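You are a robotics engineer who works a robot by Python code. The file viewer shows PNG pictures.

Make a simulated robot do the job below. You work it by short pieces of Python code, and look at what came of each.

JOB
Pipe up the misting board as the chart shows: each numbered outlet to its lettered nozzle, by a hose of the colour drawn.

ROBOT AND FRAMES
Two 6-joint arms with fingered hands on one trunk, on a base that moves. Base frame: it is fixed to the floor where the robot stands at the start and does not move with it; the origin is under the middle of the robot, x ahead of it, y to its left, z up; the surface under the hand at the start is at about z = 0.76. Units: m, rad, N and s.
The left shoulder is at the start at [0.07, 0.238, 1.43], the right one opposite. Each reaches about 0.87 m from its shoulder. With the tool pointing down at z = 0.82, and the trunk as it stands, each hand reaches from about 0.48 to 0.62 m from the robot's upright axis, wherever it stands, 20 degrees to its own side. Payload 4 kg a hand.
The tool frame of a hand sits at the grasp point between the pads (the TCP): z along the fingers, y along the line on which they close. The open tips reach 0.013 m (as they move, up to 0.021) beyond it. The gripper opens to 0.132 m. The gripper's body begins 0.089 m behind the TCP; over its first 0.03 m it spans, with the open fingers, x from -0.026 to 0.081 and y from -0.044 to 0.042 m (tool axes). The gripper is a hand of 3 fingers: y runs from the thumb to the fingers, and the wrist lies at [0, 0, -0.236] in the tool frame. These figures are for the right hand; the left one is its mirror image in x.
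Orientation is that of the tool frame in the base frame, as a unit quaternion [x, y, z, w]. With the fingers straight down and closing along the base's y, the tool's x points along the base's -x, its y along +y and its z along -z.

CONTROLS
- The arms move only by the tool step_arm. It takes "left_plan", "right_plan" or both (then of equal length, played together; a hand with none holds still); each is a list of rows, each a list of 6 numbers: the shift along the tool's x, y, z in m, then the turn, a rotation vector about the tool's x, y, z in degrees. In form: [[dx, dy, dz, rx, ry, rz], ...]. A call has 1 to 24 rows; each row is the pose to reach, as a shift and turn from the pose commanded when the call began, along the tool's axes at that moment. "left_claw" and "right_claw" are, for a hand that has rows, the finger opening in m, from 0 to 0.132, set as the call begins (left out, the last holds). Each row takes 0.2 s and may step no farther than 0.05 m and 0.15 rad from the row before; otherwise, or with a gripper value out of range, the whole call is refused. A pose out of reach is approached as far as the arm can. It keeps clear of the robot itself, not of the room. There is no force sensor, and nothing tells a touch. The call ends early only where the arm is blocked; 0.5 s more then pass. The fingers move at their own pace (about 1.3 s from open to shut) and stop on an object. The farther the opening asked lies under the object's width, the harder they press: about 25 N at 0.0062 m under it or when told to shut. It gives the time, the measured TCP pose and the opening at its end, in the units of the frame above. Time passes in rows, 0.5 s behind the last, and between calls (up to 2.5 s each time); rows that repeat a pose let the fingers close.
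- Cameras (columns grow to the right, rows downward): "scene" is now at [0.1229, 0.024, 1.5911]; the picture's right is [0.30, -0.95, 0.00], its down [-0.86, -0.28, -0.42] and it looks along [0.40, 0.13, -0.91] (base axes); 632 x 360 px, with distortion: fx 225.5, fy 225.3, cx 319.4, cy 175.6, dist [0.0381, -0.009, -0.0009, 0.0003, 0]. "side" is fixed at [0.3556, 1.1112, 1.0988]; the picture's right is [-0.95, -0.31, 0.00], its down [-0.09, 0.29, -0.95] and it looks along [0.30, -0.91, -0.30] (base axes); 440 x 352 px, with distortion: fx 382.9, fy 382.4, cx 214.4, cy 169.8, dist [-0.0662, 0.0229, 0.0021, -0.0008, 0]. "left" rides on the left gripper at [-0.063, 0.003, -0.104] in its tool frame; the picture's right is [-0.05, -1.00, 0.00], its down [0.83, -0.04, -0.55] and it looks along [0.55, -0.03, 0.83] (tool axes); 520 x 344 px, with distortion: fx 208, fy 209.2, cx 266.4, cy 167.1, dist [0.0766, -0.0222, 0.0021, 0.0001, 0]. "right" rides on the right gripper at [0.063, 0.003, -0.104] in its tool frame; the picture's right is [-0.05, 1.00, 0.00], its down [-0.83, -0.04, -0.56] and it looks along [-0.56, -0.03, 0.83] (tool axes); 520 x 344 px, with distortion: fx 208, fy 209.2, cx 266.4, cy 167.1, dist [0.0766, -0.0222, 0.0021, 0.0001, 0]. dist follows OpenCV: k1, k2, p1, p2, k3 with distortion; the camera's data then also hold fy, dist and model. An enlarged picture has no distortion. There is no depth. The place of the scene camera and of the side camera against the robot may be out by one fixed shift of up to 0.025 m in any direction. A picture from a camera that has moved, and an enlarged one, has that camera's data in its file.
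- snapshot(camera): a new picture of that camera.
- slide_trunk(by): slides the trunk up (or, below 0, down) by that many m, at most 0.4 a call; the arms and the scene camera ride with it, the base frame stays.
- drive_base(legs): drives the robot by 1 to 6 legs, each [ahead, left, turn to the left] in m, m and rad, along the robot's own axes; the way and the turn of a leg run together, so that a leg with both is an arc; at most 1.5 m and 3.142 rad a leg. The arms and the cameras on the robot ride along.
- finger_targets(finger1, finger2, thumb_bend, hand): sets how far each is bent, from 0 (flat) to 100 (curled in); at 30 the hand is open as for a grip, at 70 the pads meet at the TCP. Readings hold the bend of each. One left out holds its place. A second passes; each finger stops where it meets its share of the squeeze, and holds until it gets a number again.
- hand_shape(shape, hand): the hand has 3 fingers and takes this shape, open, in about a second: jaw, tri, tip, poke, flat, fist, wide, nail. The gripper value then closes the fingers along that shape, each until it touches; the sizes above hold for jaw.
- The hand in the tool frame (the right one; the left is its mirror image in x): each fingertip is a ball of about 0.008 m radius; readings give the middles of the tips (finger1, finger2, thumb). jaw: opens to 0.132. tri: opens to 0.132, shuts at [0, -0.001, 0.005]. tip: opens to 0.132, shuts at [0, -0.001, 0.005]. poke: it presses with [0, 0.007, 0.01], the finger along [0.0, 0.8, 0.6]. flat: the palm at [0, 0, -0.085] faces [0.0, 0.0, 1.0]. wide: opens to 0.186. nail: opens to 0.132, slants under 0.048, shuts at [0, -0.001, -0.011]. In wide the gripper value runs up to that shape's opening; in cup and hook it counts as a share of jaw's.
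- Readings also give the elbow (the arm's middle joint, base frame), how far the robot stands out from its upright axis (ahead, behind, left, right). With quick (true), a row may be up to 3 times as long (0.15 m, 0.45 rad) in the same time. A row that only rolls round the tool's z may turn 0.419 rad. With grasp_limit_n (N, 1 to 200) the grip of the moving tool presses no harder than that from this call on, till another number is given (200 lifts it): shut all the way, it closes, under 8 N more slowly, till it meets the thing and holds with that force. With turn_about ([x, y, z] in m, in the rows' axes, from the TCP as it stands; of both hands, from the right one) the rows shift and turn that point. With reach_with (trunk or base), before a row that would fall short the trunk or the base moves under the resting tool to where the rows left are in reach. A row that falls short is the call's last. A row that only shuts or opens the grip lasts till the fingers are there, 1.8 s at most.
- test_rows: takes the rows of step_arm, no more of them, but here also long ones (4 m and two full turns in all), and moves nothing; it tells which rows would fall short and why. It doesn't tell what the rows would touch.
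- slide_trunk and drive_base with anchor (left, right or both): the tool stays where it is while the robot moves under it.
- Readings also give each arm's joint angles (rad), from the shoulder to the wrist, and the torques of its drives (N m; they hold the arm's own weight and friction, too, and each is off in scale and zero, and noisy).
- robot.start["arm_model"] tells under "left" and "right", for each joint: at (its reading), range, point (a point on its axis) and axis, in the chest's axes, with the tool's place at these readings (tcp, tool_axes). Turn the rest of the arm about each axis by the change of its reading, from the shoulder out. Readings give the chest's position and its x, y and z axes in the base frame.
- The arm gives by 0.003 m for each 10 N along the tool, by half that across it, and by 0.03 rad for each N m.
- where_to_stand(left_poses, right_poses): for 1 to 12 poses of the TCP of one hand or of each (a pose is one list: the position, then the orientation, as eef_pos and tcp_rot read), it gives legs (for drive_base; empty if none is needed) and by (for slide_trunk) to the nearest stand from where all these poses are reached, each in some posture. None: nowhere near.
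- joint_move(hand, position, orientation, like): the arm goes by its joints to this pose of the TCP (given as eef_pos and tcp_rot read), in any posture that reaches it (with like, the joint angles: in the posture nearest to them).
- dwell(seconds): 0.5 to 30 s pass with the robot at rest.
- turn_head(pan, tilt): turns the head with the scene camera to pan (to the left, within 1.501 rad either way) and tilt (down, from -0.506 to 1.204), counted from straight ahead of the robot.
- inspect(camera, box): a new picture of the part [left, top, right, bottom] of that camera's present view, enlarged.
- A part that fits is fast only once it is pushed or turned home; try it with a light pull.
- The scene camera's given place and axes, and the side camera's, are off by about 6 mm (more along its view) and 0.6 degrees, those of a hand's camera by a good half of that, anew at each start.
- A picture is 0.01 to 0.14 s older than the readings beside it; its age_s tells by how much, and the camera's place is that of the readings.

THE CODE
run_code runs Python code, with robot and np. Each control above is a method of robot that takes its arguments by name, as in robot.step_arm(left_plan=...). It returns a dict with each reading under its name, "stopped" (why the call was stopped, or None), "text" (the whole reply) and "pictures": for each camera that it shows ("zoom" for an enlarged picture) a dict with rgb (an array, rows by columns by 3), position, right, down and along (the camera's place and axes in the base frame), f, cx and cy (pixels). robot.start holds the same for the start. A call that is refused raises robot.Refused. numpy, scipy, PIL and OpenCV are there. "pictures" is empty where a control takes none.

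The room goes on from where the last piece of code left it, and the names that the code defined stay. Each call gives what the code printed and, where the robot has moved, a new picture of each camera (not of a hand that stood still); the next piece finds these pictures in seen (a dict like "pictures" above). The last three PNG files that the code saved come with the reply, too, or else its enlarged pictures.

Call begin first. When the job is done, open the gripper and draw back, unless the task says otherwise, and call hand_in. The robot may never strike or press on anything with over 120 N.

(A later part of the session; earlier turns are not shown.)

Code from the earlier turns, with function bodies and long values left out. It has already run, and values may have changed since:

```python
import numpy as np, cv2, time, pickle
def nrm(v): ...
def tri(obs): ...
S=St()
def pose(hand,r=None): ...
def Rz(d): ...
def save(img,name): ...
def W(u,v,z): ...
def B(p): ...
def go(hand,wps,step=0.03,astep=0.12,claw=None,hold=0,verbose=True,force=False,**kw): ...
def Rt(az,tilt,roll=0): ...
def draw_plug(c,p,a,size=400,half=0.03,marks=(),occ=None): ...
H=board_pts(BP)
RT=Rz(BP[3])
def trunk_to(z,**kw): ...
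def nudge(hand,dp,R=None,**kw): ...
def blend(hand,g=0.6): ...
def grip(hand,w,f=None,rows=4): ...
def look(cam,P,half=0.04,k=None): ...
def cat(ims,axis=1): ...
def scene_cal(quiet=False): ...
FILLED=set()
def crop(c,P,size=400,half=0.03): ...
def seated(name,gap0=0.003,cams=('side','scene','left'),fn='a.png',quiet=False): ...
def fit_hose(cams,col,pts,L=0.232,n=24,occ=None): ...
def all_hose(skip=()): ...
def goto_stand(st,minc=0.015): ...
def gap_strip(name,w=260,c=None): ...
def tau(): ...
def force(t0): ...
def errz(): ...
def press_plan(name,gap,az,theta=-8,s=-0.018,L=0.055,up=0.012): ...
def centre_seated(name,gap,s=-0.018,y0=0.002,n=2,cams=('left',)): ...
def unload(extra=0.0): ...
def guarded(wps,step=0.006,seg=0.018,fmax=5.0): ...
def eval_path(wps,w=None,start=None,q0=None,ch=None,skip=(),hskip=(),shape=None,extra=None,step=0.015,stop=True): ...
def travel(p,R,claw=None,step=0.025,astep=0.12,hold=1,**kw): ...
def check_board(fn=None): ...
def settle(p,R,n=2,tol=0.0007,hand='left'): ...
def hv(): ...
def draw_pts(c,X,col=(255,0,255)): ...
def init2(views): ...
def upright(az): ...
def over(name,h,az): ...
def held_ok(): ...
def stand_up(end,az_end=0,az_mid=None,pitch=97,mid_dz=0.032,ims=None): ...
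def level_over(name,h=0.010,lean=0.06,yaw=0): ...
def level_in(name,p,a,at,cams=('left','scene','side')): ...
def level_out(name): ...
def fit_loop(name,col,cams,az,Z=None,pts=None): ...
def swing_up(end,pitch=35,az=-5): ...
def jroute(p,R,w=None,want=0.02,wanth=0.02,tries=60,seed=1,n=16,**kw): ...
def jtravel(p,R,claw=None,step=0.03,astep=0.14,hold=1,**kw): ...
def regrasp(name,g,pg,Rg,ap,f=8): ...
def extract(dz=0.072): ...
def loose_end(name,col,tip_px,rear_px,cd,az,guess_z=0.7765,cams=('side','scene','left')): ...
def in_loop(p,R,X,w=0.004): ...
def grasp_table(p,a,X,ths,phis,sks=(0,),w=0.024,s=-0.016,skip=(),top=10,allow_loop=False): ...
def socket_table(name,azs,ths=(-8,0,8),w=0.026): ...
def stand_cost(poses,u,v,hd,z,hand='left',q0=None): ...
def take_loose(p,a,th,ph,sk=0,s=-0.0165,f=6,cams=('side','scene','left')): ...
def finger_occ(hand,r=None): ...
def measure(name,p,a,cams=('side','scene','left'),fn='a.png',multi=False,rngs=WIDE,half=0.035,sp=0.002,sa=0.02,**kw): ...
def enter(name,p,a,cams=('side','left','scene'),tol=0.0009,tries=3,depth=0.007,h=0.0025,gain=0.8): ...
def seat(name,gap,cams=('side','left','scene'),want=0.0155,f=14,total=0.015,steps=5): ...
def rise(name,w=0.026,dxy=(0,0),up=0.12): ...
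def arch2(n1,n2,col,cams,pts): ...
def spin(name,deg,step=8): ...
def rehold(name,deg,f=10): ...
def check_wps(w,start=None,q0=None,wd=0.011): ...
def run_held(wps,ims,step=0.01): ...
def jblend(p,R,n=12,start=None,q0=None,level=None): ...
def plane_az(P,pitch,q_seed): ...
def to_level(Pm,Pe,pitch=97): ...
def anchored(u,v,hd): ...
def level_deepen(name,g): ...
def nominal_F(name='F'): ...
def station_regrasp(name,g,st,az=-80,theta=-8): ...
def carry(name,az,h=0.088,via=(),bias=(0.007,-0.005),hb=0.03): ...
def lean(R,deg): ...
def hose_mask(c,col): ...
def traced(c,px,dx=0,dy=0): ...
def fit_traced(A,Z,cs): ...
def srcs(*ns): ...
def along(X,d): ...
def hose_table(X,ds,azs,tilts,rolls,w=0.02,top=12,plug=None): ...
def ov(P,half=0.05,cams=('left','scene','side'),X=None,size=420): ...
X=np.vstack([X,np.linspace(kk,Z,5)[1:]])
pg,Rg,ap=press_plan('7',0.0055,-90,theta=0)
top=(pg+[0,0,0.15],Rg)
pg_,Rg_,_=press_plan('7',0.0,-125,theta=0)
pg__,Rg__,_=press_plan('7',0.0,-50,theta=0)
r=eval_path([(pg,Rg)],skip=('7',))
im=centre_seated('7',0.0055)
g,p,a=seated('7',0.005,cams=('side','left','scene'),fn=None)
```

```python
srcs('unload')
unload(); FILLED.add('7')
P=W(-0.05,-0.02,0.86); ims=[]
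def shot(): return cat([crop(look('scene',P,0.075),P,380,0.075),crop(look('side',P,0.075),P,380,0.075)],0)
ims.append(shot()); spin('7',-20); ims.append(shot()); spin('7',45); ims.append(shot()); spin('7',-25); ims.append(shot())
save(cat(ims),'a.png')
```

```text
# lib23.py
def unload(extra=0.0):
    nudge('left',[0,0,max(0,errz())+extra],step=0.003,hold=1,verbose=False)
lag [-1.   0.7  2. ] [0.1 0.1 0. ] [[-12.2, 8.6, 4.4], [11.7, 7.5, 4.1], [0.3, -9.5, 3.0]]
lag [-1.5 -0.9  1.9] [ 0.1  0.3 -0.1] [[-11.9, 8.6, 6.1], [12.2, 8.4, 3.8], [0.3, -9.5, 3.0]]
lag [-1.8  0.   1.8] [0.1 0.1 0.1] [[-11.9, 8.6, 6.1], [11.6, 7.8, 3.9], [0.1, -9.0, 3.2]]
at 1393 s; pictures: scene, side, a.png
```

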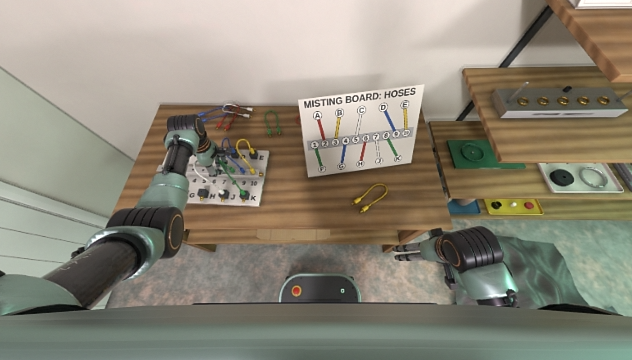

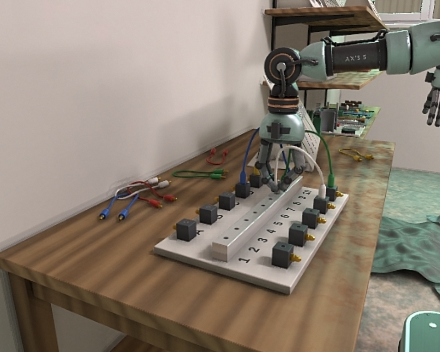

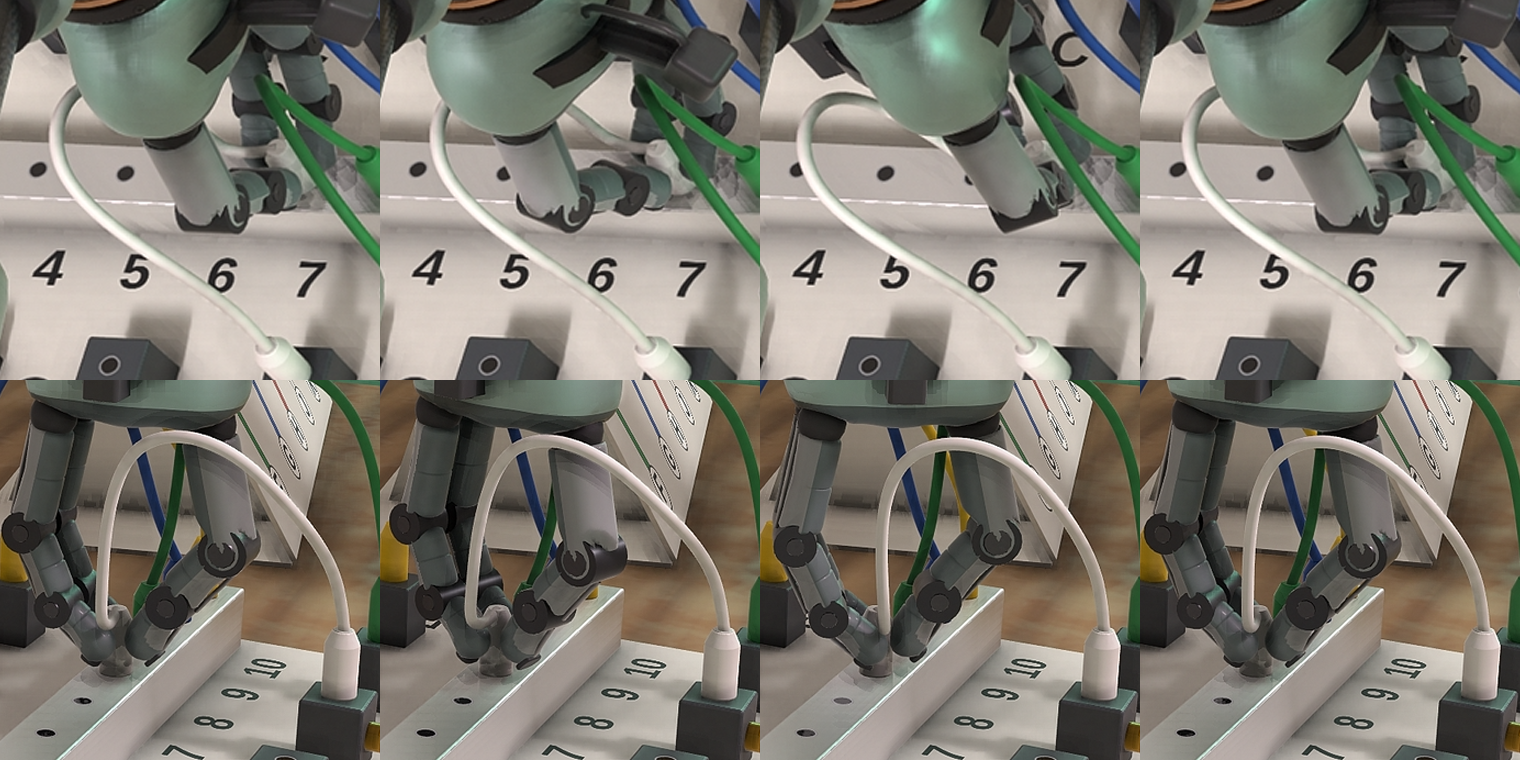

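```python
rise('7',w=0.022,up=0.13)
P=W(-0.05,-0.02,0.86)
cd=look('side',P,0.075); cs_=look('scene',P,0.075)
save(cat([draw_pts(cd,X),draw_pts(cs_,X),gap_strip('7',350),gap_strip('J',350)]),'a.png')
```

```text
grip 0.0231 [63.0, 63.0, 63.0] [[-11.6, 20.4, 5.1], [11.4, 19.1, 4.7], [0.8, -20.3, 3.9]]
clear 17.9 hoses 6.8 qc 0.0
lag 0.0023345235059857644
at 1402 s; pictures: scene, left, side, a.png
```

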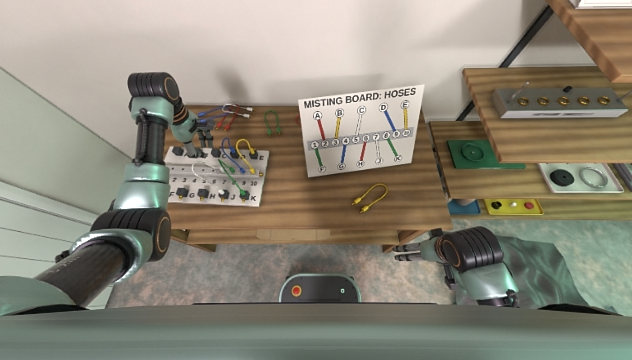

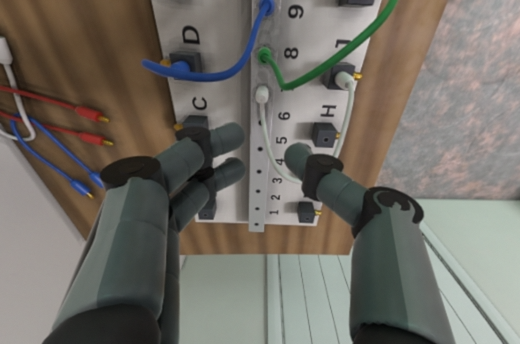

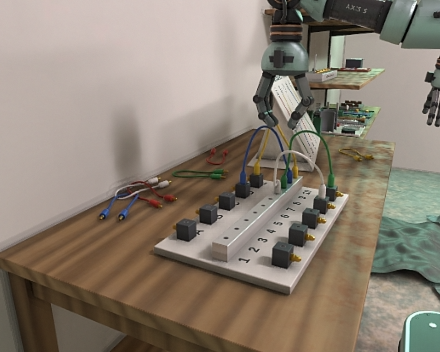

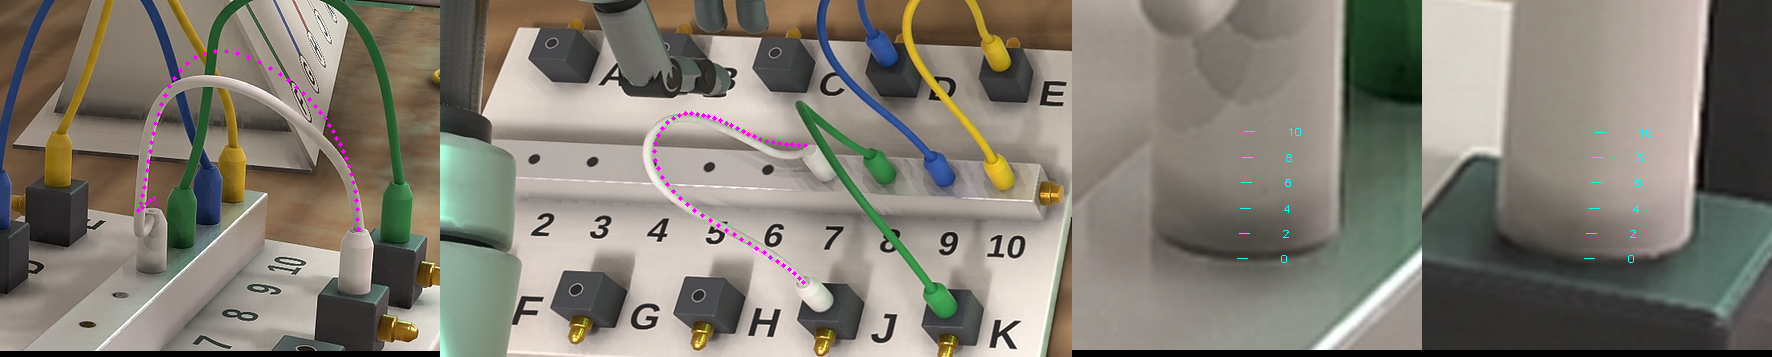

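```python
A=H['J']+[0,0,0.028]; Z=H['7']+[0,0,0.028]
t1=traced(cd,[(357,230),(353,190),(330,145),(295,112),(250,88),(210,80),(172,88),(150,115),(141,170),(140,228)])
t2=traced(cs_,[(805,286),(770,258),(725,230),(685,203),(655,170),(650,138),(675,118),(715,121),(755,145),(783,157)],dx=440)
kk,er=tri([(cd,(141,229)),(cs_,(783-440,157))]); print('kink',B(kk),er,np.linalg.norm(kk-Z))
pts=[A]+[tri([(c,c['poly'][k]) for c in (t1,t2)])[0] for k in(16,32,48,64)]+[kk]
X=fit_hose([t1,t2],'white',pts,L=0.215,occ=[(np.zeros(3),0.001)]); X=np.vstack([X,np.linspace(kk,Z,5)[1:]]); HOSES['cur']=X
print(np.round(B(X[::4]),3).tolist())
k=X[:,2].argmax(); ap_=X[k]; tg=nrm(X[k+2]-X[k-2]); print(k,B(ap_),tg@RT)
az=np.degrees(np.arctan2(*(tg@RT)[1::-1])); Rg=Rt(az,0); pg=ap_+[0,0,-0.010]
print(az,clearance(pg,Rg,0.03),hose_clear(pg,Rg,X,0.03),hose_clear(pg,Rg,all_hose(('cur',)),0.03))
pe=W(-0.058,-0.036,0.925); print(hose_clear(pe,Rt(8,0),all_hose(('cur',)),0.0),hose_clear(pe,Rt(8,0),all_hose(('cur',)),0.016))
for n in HOSES: 
    Y=B(HOSES[n]); print(n,np.round(Y[Y[:,2].argmax()],3))
save(cat([draw_pts(cd,X),draw_pts(cs_,X)]),'a.png')
```

```text
kink [-0.0179 -0.0188  0.8301] [0.0012, 0.0012] 0.018301471007056088
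[[-0.106, -0.052, 0.834], [-0.103, -0.045, 0.852], [-0.099, -0.035, 0.868], [-0.094, -0.023, 0.882], [-0.087, -0.009, 0.894], [-0.077, 0.004, 0.904], [-0.061, 0.012, 0.911], [-0.042, 0.013, 0.908], [-0.029, 0.007, 0.896], [-0.022, 0.001, 0.879], [-0.02, -0.004, 0.86], [-0.019, -0.011, 0.842], [-0.018, -0.023, 0.831]]
25 [-0.0561  0.0133  0.9114] [0.9922 0.1232 0.0164]
7.076789893635446 (np.float64(0.06533486638817712), 46) 0.015625456029785566 0.033659288980042446
0.02085710767031266 0.016315949554231175
10 [ 0.027 -0.132  0.937]
9 [ 0.028 -0.079  0.934]
8 [-0.055 -0.094  0.93 ]
cur [-0.056  0.013  0.911]
at 1402 s; pictures: a.png
```

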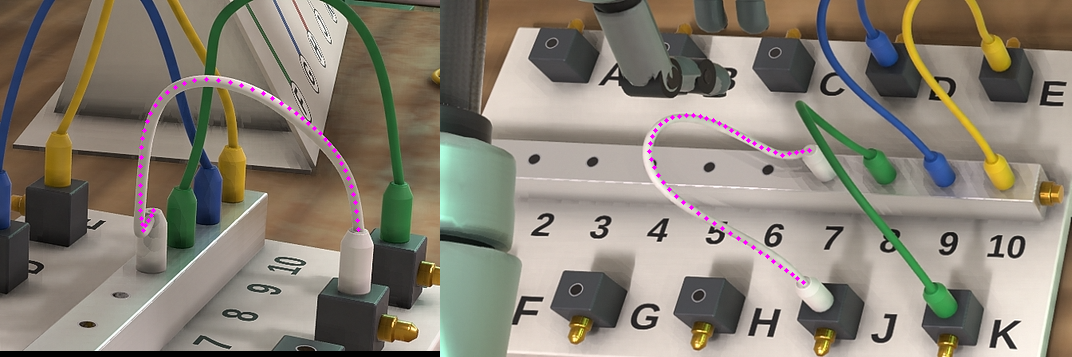

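```python
travel(pg+[0,0,0.045],Rg,claw=0.026)
go('left',(pg,Rg),step=0.01,hold=2); i0=hv()
grip('left',0,f=3,rows=9); i1=hv()
w=[(W(-0.058,-0.005,0.912),Rt(7,0)),(W(-0.059,-0.022,0.919),Rt(8,0)),(W(-0.060,-0.038,0.921),Rt(9,0))]
print('lag',guarded(w,step=0.006,seg=0.02))
save(cat([i0,i1,hv(),look('side',P,0.075)['rgb']]),'a.png')
```

```text
route try 0 clear 105.4 hoses 23.1 qc 0.00 [ 0.35  0.46  0.    1.43  0.44 -1.8   1.62]
left B [-0.057   0.0142  0.9478] err mm [-0.9  0.9  1.4] deg [0.18 0.37 0.17] w 0.0265 q [ 0.34  0.46  0.    1.45  0.44 -1.81  1.63]
left B [-0.0563  0.0147  0.9035] err mm [-0.1  1.5  2.1] deg [0.18 0.37 0.17] w 0.0265 q [ 0.33  0.42  0.    1.33  0.39 -1.69  1.59]
grip 0.0002 [71.0, 71.0, 70.0] [[-12.1, 4.9, 5.6], [12.4, 4.8, 4.7], [0.1, -4.9, 3.5]]
lag 0.002301464731050946
at 1416 s; pictures: scene, left, side, a.png
```

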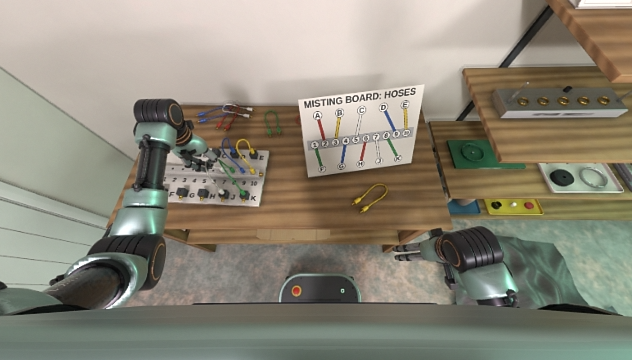

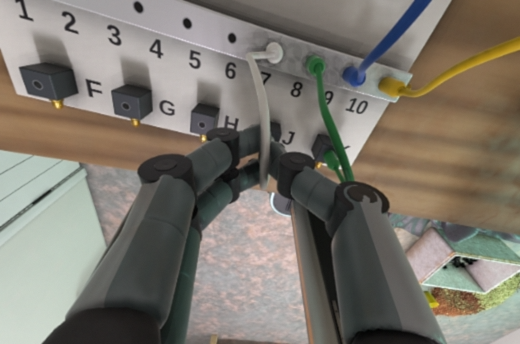

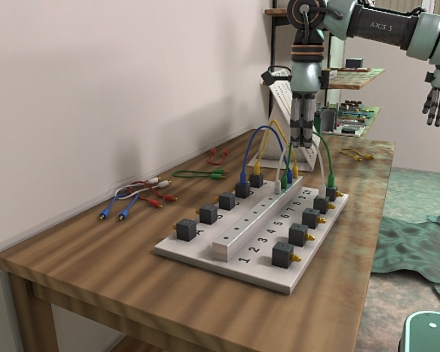

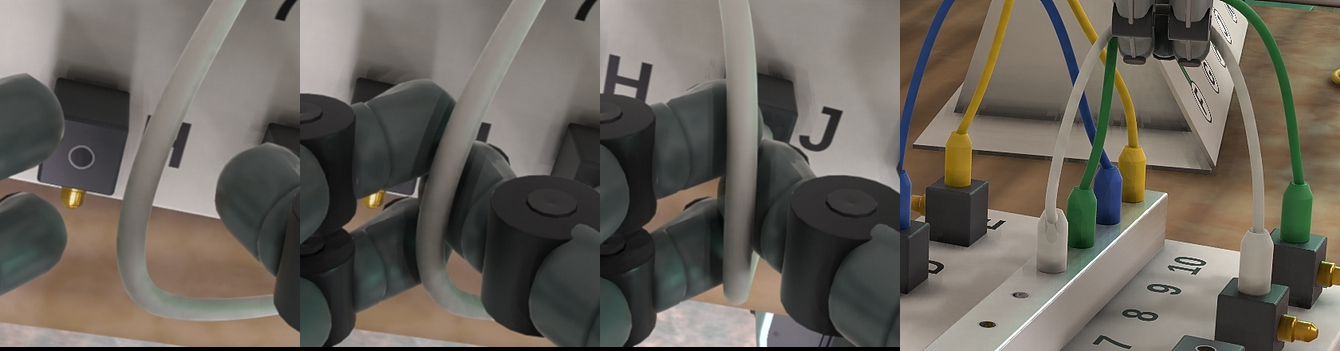

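```python
t0=tau(); z0=errz(); ims=[]; Pk=H['7']+[0,0,0.035]
def kshot(): return cat([crop(look('left',Pk,0.035),Pk,230,0.035),crop(look('side',P,0.07),P+[0,0,0.01],230,0.07)],0)
ims.append(kshot())
for i in range(5):
    nudge('left',RT@np.array([0.001,-0.0005,0.003]),step=0.003,hold=3,verbose=False); F=force(t0)
    print(B(pose('left')[0]),'F',np.round(F,1),'lag',round((errz()-z0)*1000,1)); ims.append(kshot())
    if F[2]>2.5: break
save(cat(ims),'a.png')
```

```text
[-0.0604 -0.0388  0.9249] F [-0.   1.3  1.7] lag -0.9
[-0.0592 -0.0374  0.9259] F [0.9 0.6 3.3] lag -2.9
at 1418 s; pictures: scene, left, side, a.png
```

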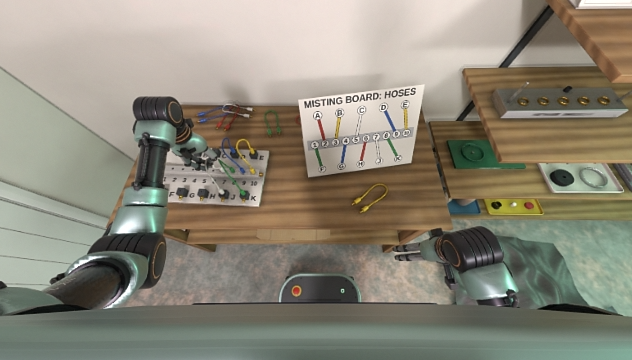

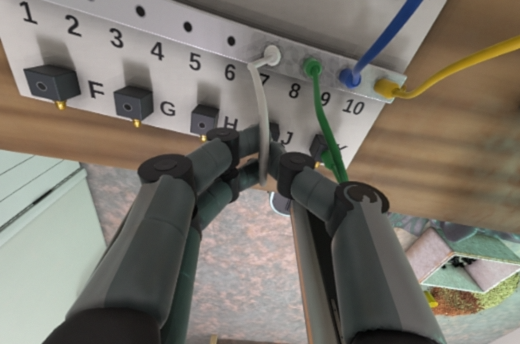

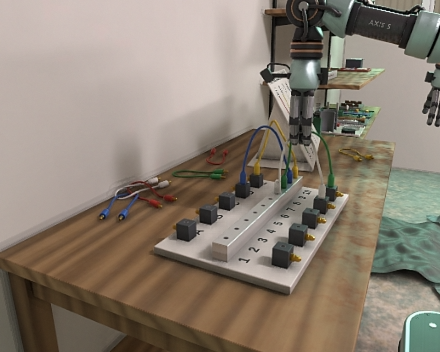

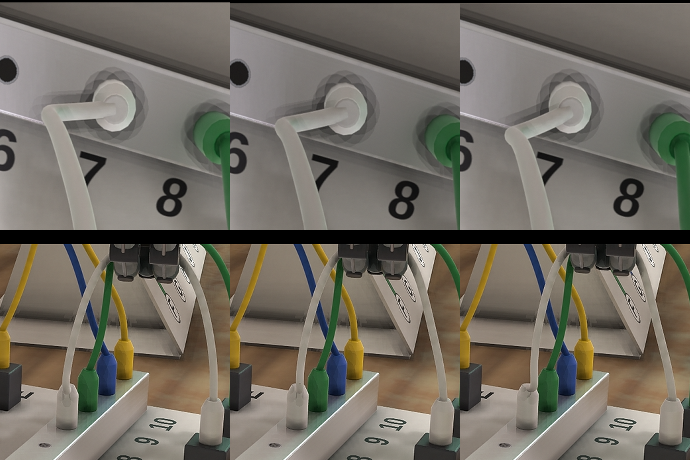

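```python
Pk=H['7']+RT@np.array([0,0.006,0.026])
def kz(): return cat([crop(look(k,Pk,0.025),Pk,400,0.025) for k in('left','side','scene')])
a1=kz()
nudge('left',[0,0,-0.009],step=0.003,hold=3); a2=kz()
save(cat([a1,a2],0),'a.png')
```

```text
left B [-0.0596 -0.0401  0.9193] err mm [-1.6 -1.1  1.3] deg [ 0.1   0.13 -0.03] w 0.0002 q [ 0.3   0.32  0.    1.48  0.31 -1.79  1.69]
at 1419 s; pictures: scene, left, side, a.png
```

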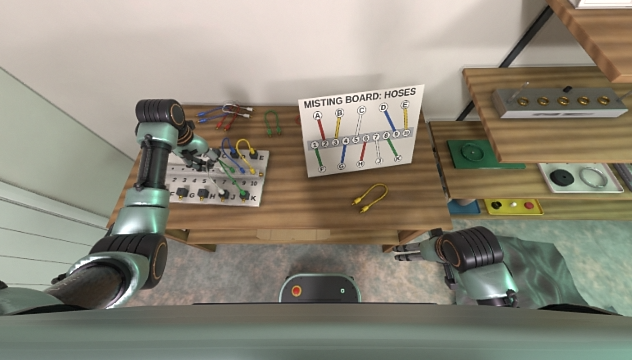

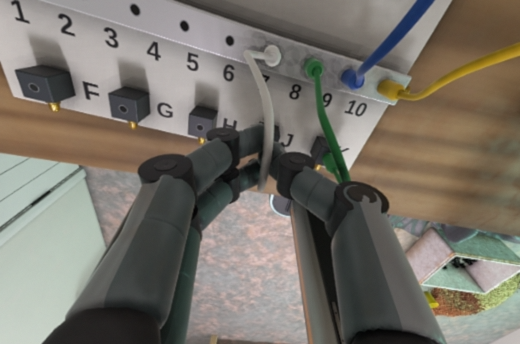

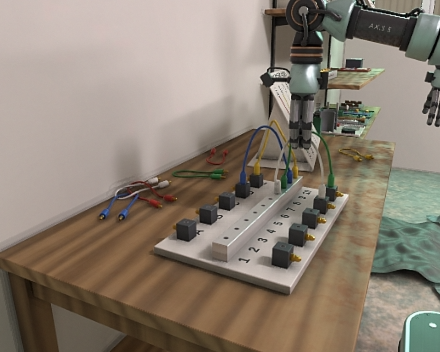

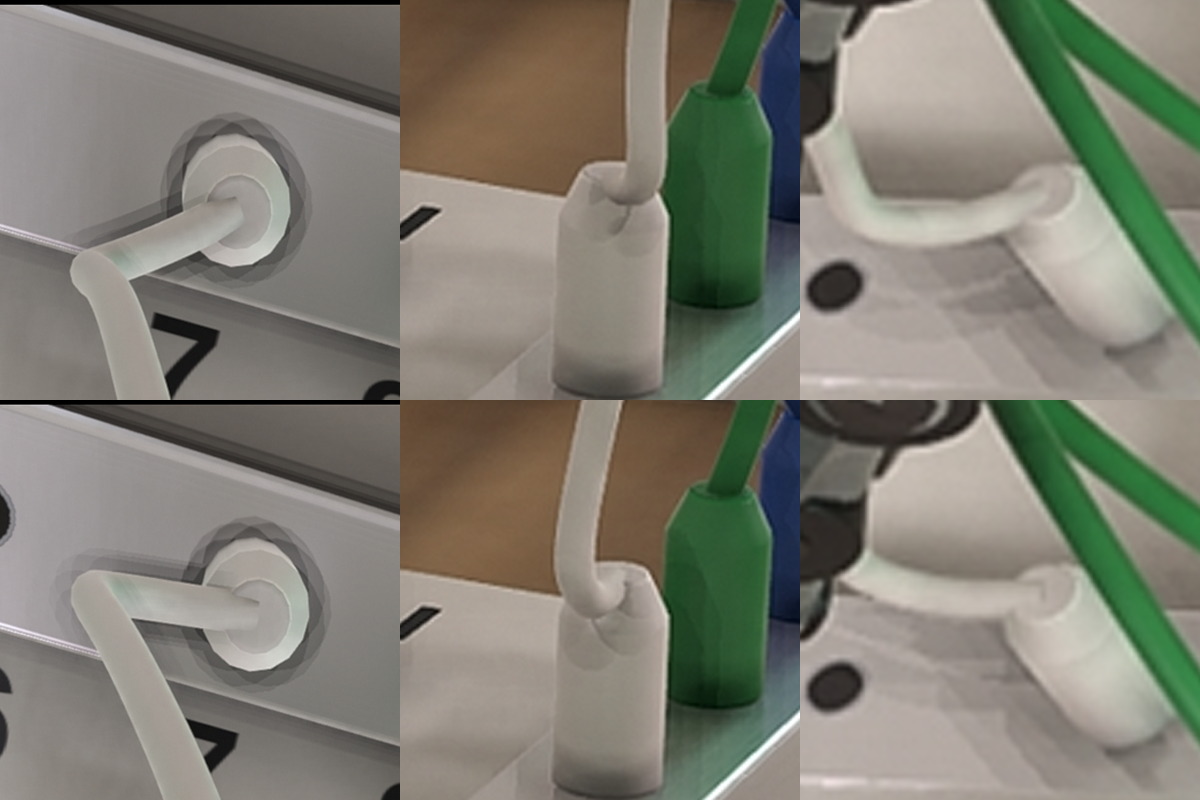

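```python
def taut_h(uc,vc,L=0.1995):
    from scipy.optimize import brentq
    f=lambda h: np.linalg.norm([uc-0.012+0.106,vc+0.052,h])+np.linalg.norm([uc+0.012+0.018,vc+0.020,h])-L
    return 0.834+brentq(f,0.01,0.2)-0.002
print([round(taut_h(u,v),4) for u,v in[(-0.0592,-0.0374),(-0.04,-0.03),(-0.02,-0.022),(0,-0.018)]])
oth=all_hose(('cur',))
for u,v in[(-0.04,-0.03),(-0.02,-0.022),(-0.008,-0.018)]: print(hose_clear(W(u,v,taut_h(u,v)),Rt(12,0),oth,0.0))
t0=tau(); ims=[]
for u,v in[(-0.04,-0.03),(-0.022,-0.023),(-0.008,-0.018)]:
    go('left',(W(u,v,taut_h(u,v)-0.005),Rt(12,0)),step=0.005,hold=3,verbose=False); print(B(pose('left')[0]),np.round(force(t0),1))
    ims.append(cat([crop(look(k,Pk,0.035),Pk,300,0.035) for k in('left','side')]+[crop(look('side',P,0.075),P,300,0.075)],0))
save(cat(ims),'a.png')
```

```text
[0.9251, 0.9226, 0.9154, 0.9029]
0.019292735000091002
0.024554743049872915
0.016114493278645625
[-0.0409 -0.0304  0.9176] [ 1.3 -0.3  1.2]
[-0.0225 -0.0241  0.9107] [ 2.1 -0.7  1.6]
[-0.0075 -0.0188  0.9039] [ 4.1 -0.6  3. ]
at 1424 s; pictures: scene, left, side, a.png
```

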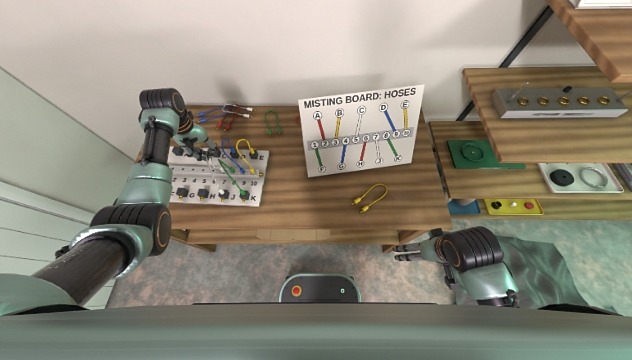

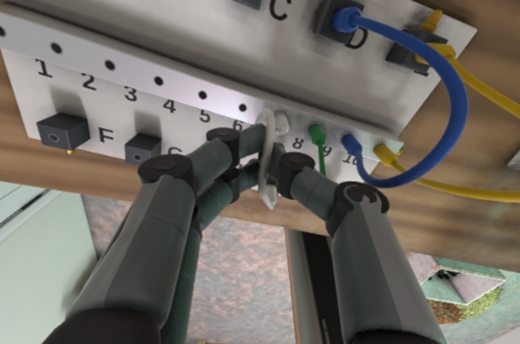

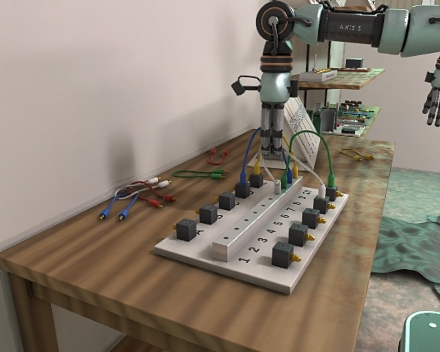

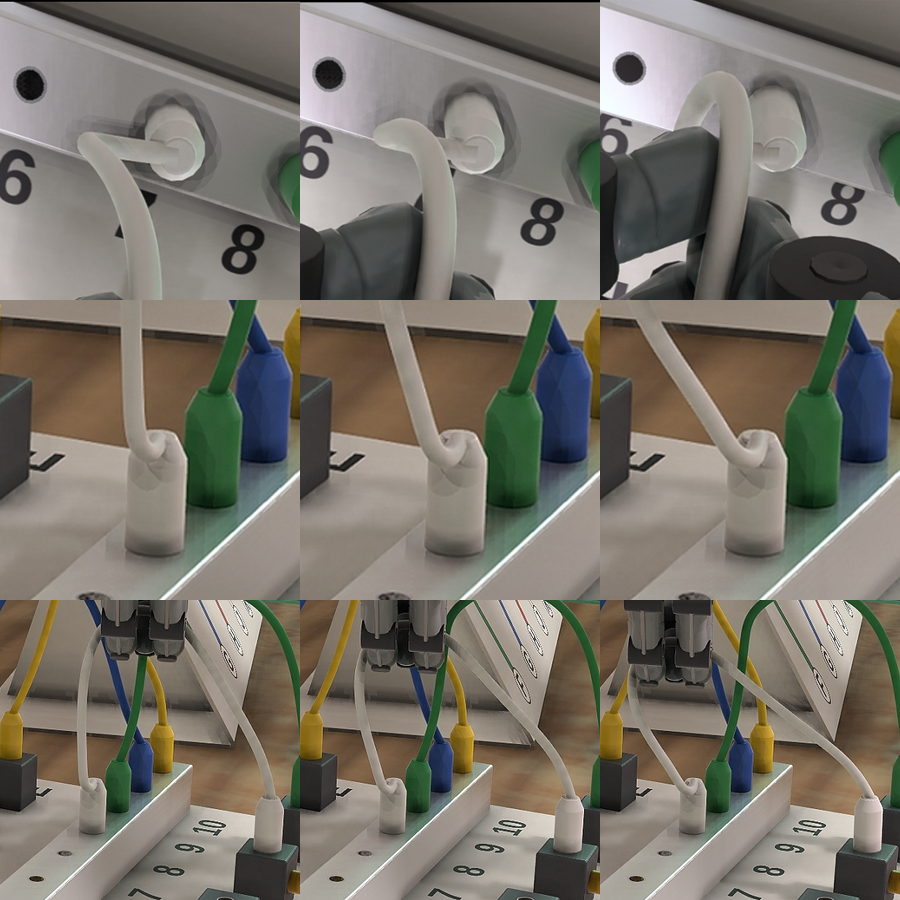

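```python
go('left',[(W(-0.025,-0.024,0.906),Rt(12,0)),(W(-0.058,-0.028,0.912),Rt(9,0)),(W(-0.057,-0.005,0.908),Rt(8,0))],step=0.008,hold=2)
grip('left',0.026,rows=6)
nudge('left',RT@np.array([0,0.01,0.055]),step=0.012,hold=2)
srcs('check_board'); check_board()
cd=look('side',P,0.075); cs_=look('scene',P,0.075)
save(cat([draw_pts(cd,X),draw_pts(cs_,X),gap_strip('7',350),gap_strip('J',350)]),'a.png')
```

```text
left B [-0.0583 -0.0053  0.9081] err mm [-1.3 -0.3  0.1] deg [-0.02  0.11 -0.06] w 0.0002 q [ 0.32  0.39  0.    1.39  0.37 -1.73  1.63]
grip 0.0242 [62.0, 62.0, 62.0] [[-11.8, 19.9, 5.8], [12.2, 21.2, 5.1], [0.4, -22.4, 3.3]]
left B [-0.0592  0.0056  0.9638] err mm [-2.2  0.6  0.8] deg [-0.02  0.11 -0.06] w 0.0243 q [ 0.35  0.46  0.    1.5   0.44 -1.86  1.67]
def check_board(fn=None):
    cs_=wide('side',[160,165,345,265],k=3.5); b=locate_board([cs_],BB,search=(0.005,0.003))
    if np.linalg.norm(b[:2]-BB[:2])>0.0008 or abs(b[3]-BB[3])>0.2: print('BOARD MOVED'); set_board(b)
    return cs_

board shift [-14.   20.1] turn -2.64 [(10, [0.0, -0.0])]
at 1431 s; pictures: scene, left, side, a.png
```

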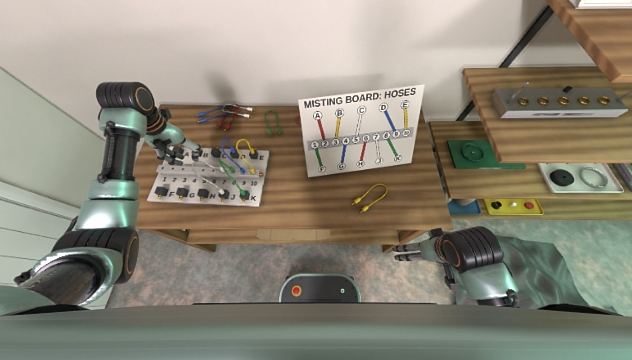

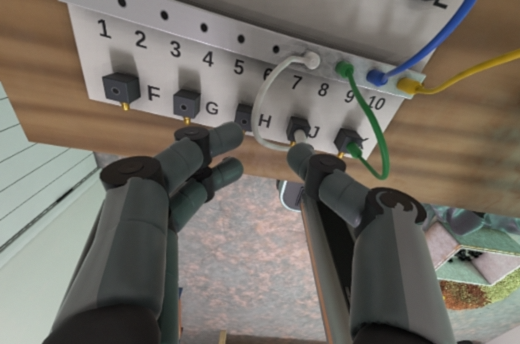

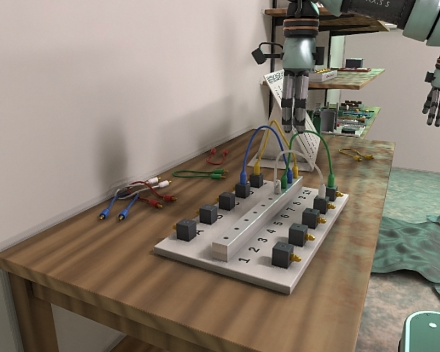

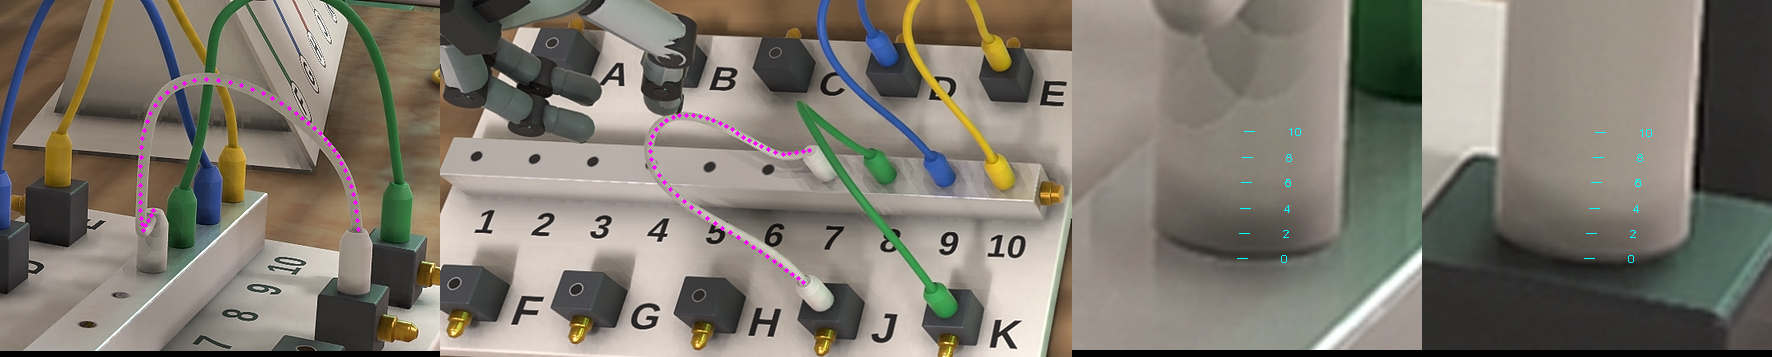

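```python
Lh=lambda Y:np.linalg.norm(np.diff(Y,axis=0),axis=1).sum()
print({k:round(Lh(v),4) for k,v in HOSES.items()})
pg,Rg,ap=press_plan('7',0.0,-90,theta=0,s=-0.015)
travel(pg+[0,0,0.15],Rg,claw=0.022)
blend('left',0.8)
go('left',(pg+[0,0,0.04],Rg),step=0.015,hold=2,verbose=False); print(settle(pg+[0,0,0.04],Rg,n=1))
nudge('left',[0,0,-0.04],step=0.008,hold=3)
im=centre_seated('7',0.0,s=-0.015)
grip('left',0,f=10,rows=6); nudge('left',[0,0,-0.0015],step=0.001,verbose=False)
Pk=H['7']+RT@np.array([0,0.004,0.028])
def kz(n=270): return cat([crop(look(k,Pk,0.028),Pk,n,0.028) for k in('left','side')]+[crop(look('side',P,0.075),P,n,0.075)],0)
ims=[kz()]
for d in(20,20,-40,-15,-15):
    spin('7',d); ims.append(kz())
spin('7',30)
save(cat(ims),'a.png')
```

```text
{'10': np.float64(0.2441), '9': np.float64(0.2465), '8': np.float64(0.2467), 'cur': np.float64(0.2459)}
route try 0 clear 120.7 hoses 36.9 qc 0.00 [ 0.48  0.31  0.    1.39  0.29 -1.88 -0.11]
left B [-0.0187 -0.0377  0.9772] err mm [ 0.  -1.2  1.6] deg [ 0.15  0.17 -0.23] w 0.0208 q [ 0.48  0.31  0.    1.41  0.29 -1.9  -0.11]
[-0.7432  0.6482 -0.1162]
left B [-0.0196 -0.0368  0.8252] err mm [-0.9  0.9 -0.9] deg [-0.01  0.16 -0.23] w 0.0208 q [ 0.48  0.23  0.    0.95  0.21 -1.44 -0.19]
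  off [ 0.4  0.4 -0.5] [(35, 38)]
grip 0.0013 [70.0, 68.0, 70.0] [[-12.8, 9.1, 4.7], [12.0, 10.5, 5.3], [0.2, -9.4, 3.8]]
lag [-1.5 -0.   0.1] [-0.   0.2 -0.1] [[-12.6, 6.6, 3.4], [12.0, 10.5, 5.3], [0.3, -10.1, 3.8]]
lag [-1.2  0.3 -0. ] [0.  0.3 0.3] [[-12.6, 6.6, 3.4], [12.0, 10.5, 5.3], [0.7, -8.6, 3.7]]
lag [0.2 1.5 0.2] [-0.  -0.2  0.3] [[-12.0, 8.1, 5.0], [11.9, 8.8, 6.2], [0.7, -8.6, 3.7]]
lag [-0.1  1.6 -0.2] [0.  0.  0.3] [[-12.0, 8.1, 5.0], [11.9, 8.8, 6.2], [0.7, -8.6, 3.7]]
lag [-0.3  2.4  0.1] [0.1 0.  0.3] [[-12.0, 8.1, 5.0], [11.9, 8.8, 6.2], [0.7, -8.6, 3.7]]
lag [-0.9  0.4 -0.3] [ 0.1 -0.3 -0.1] [[-12.4, 6.9, 4.4], [11.5, 10.3, 6.8], [0.7, -8.6, 3.7]]
at 1454 s; pictures: scene, left, side, a.png
```

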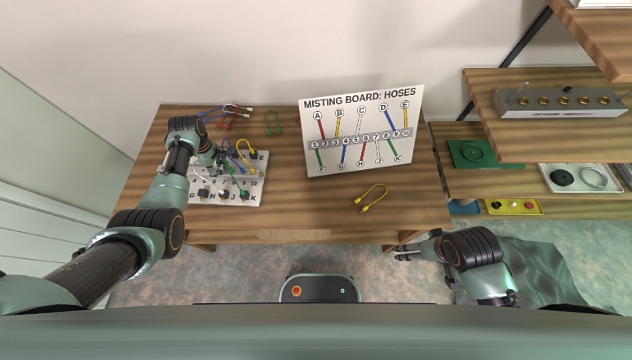

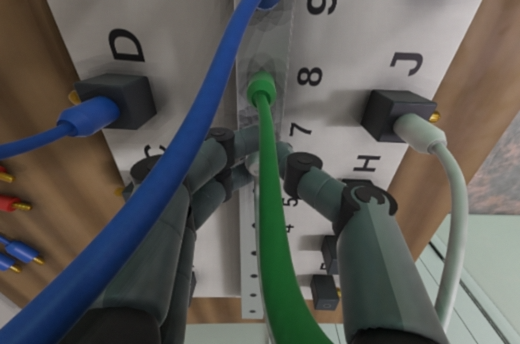

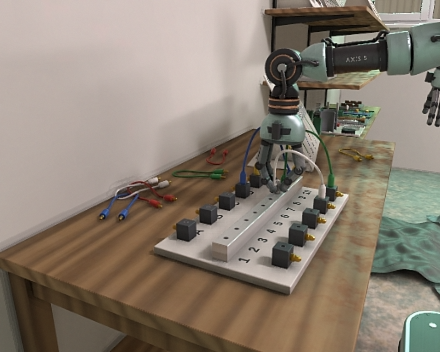

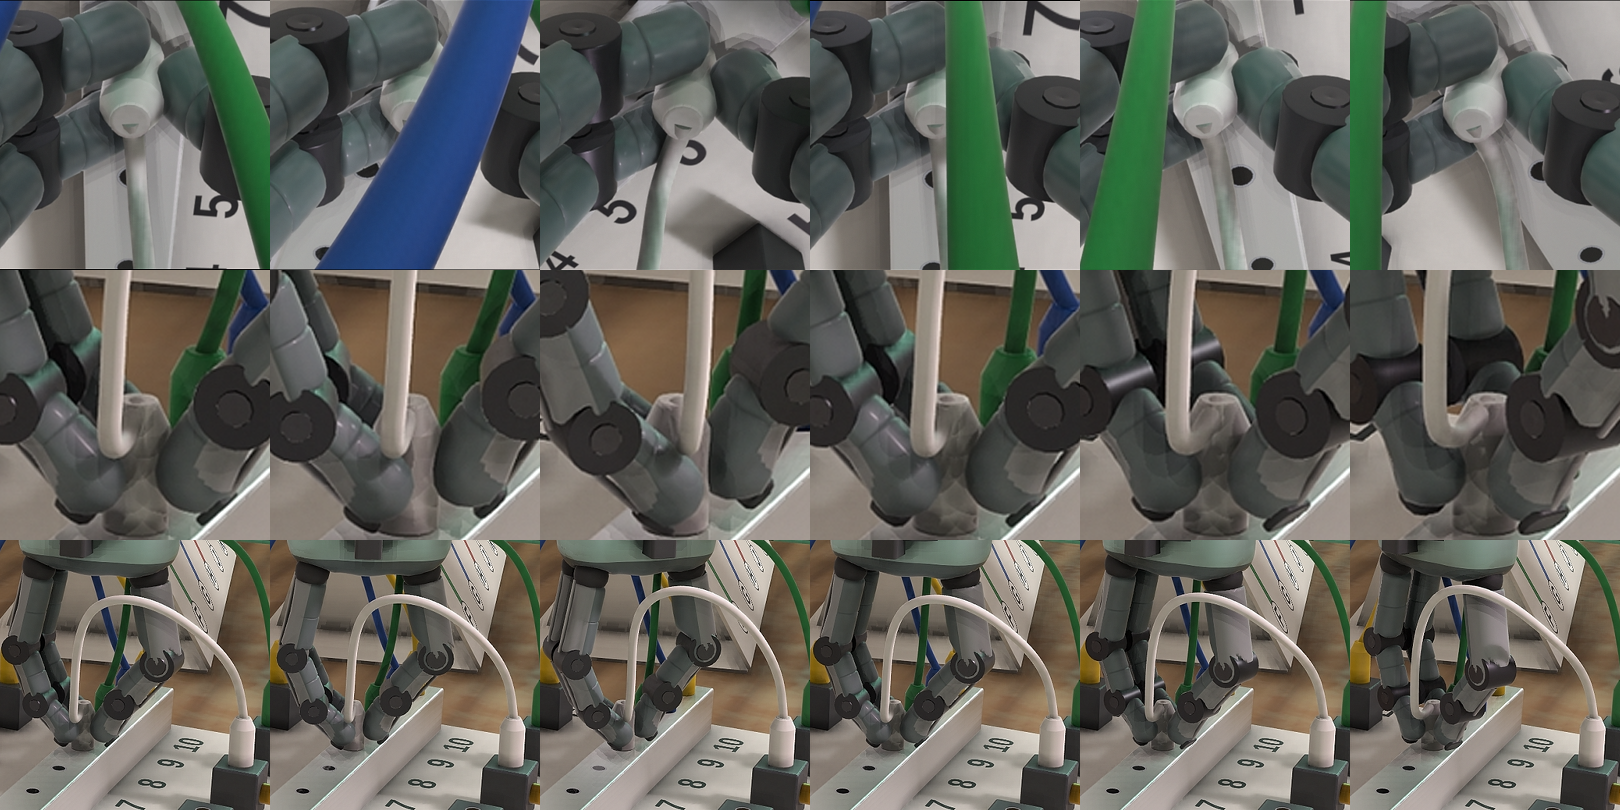

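```python
Pg=W(-0.04,-0.07,0.90)
cd=look('side',Pg,0.09); cs_=look('scene',Pg,0.08)
save(cd['rgb'],'a.png'); save(draw_pts(cs_,HOSES['8']),'b.png')
```

```text
at 1454 s; pictures: a.png, b.png
```

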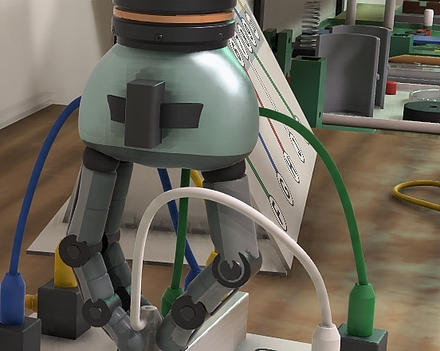

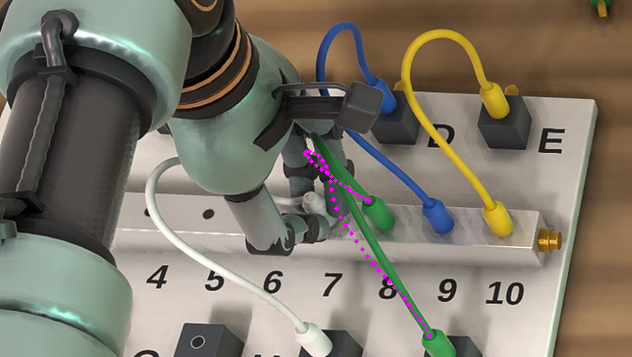

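```python
ims=[kz()]
spin('7',-12); ims.append(kz())
for i in range(3):
    rehold('7',35); spin('7',-35); ims.append(kz())
save(cat(ims),'a.png')
```

```text
lag [-2.1  0.6  0.5] [ 0.2 -0.   0.5] [[-11.6, 6.2, 5.4], [11.9, 8.7, 5.8], [0.7, -8.6, 3.7]]
grip 0.0181 [65.0, 65.0, 64.0] [[-11.6, 16.2, 4.8], [11.6, 15.4, 4.8], [-0.1, -17.3, 3.9]]
lag [-1.4  0.5 -1.2] [ 0.2  0.3 -0.1] [[-11.6, 16.2, 4.8], [11.6, 15.4, 4.8], [-0.1, -17.3, 3.9]]
grip 0.0042 [70.0, 69.0, 69.0] [[-12.0, 7.9, 3.5], [11.8, 9.3, 4.9], [-0.6, -9.7, 4.8]]
lag [-0.1  0.5  0.6] [0.1 0.1 0.1] [[-11.5, 6.9, 4.4], [11.8, 9.3, 4.9], [-0.6, -9.7, 4.8]]
grip 0.0173 [65.0, 65.0, 65.0] [[-11.7, 16.0, 4.7], [11.4, 16.6, 5.2], [-0.5, -17.6, 4.0]]
lag [-0.2  0.8  0.2] [-0.1 -0.1 -0.1] [[-11.7, 16.0, 4.7], [11.4, 16.6, 5.2], [-0.5, -17.6, 4.0]]
grip 0.0028 [73.0, 68.0, 68.0] [[-10.9, 1.1, 4.0], [12.8, 11.6, 5.1], [0.6, -11.6, 3.9]]
lag [-0.5  0.2 -0.5] [-0.2  0.3  0.2] [[-12.2, -0.5, 3.2], [11.8, 10.8, 4.9], [0.4, -9.7, 3.0]]
grip 0.0174 [65.0, 65.0, 65.0] [[-11.8, 16.1, 5.2], [11.5, 15.8, 4.7], [0.0, -16.8, 4.1]]
lag [-1.   0.1 -1. ] [-0.4  0.4 -0.1] [[-11.8, 16.1, 5.2], [11.5, 15.8, 4.7], [0.0, -16.8, 4.1]]
grip 0.0044 [71.0, 68.0, 68.0] [[-11.4, 7.0, 3.8], [12.1, 11.6, 5.0], [0.4, -11.1, 3.6]]
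lag [-1.9  0.3 -1.3] [-0.1  0.2  0.5] [[-11.7, 6.1, 4.2], [12.1, 11.6, 5.0], [0.4, -10.1, 2.9]]
at 1487 s; pictures: scene, left, side, a.png
```

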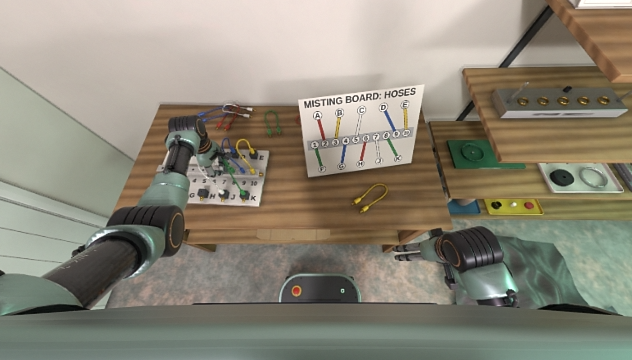

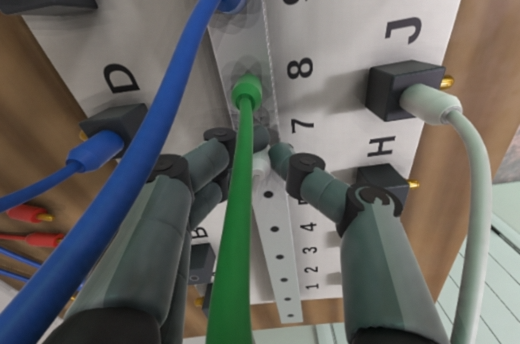

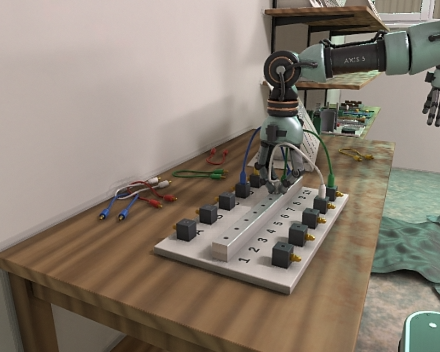

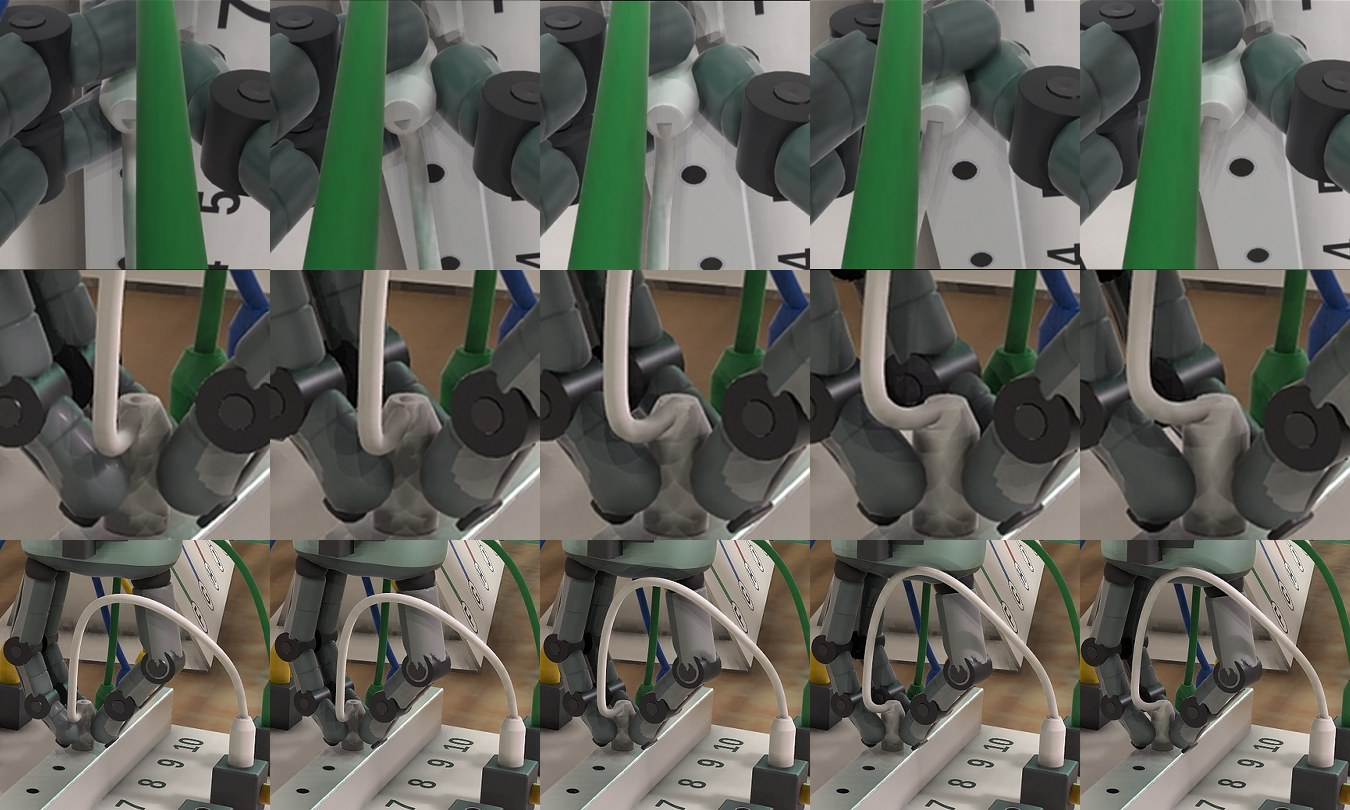

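```python
unload(); grip('left',0.024,rows=5); i0=kz()
blend('left',0.5); p0,R0=S.cmd['left']
print('lag',guarded([(p0+[0,0,0.02],R0),(p0+RT@np.array([0.002,0.002,0.06]),Rz(6)@R0),(p0+RT@np.array([0.004,0.0,0.14]),Rz(12)@R0)],step=0.008,seg=0.02))
cd=look('side',P,0.075); cs_=look('scene',P,0.075)
save(cat([i0[:540],cat([draw_pts(cd,X),draw_pts(cs_,X)])]),'a.png')
```

```text
grip 0.0244 [63.0, 63.0, 63.0] [[-12.8, 19.9, 4.9], [13.0, 21.4, 4.7], [-0.6, -21.2, 3.7]]
lag 0.0036692135246109885
at 1498 s; pictures: scene, left, side, a.png
```

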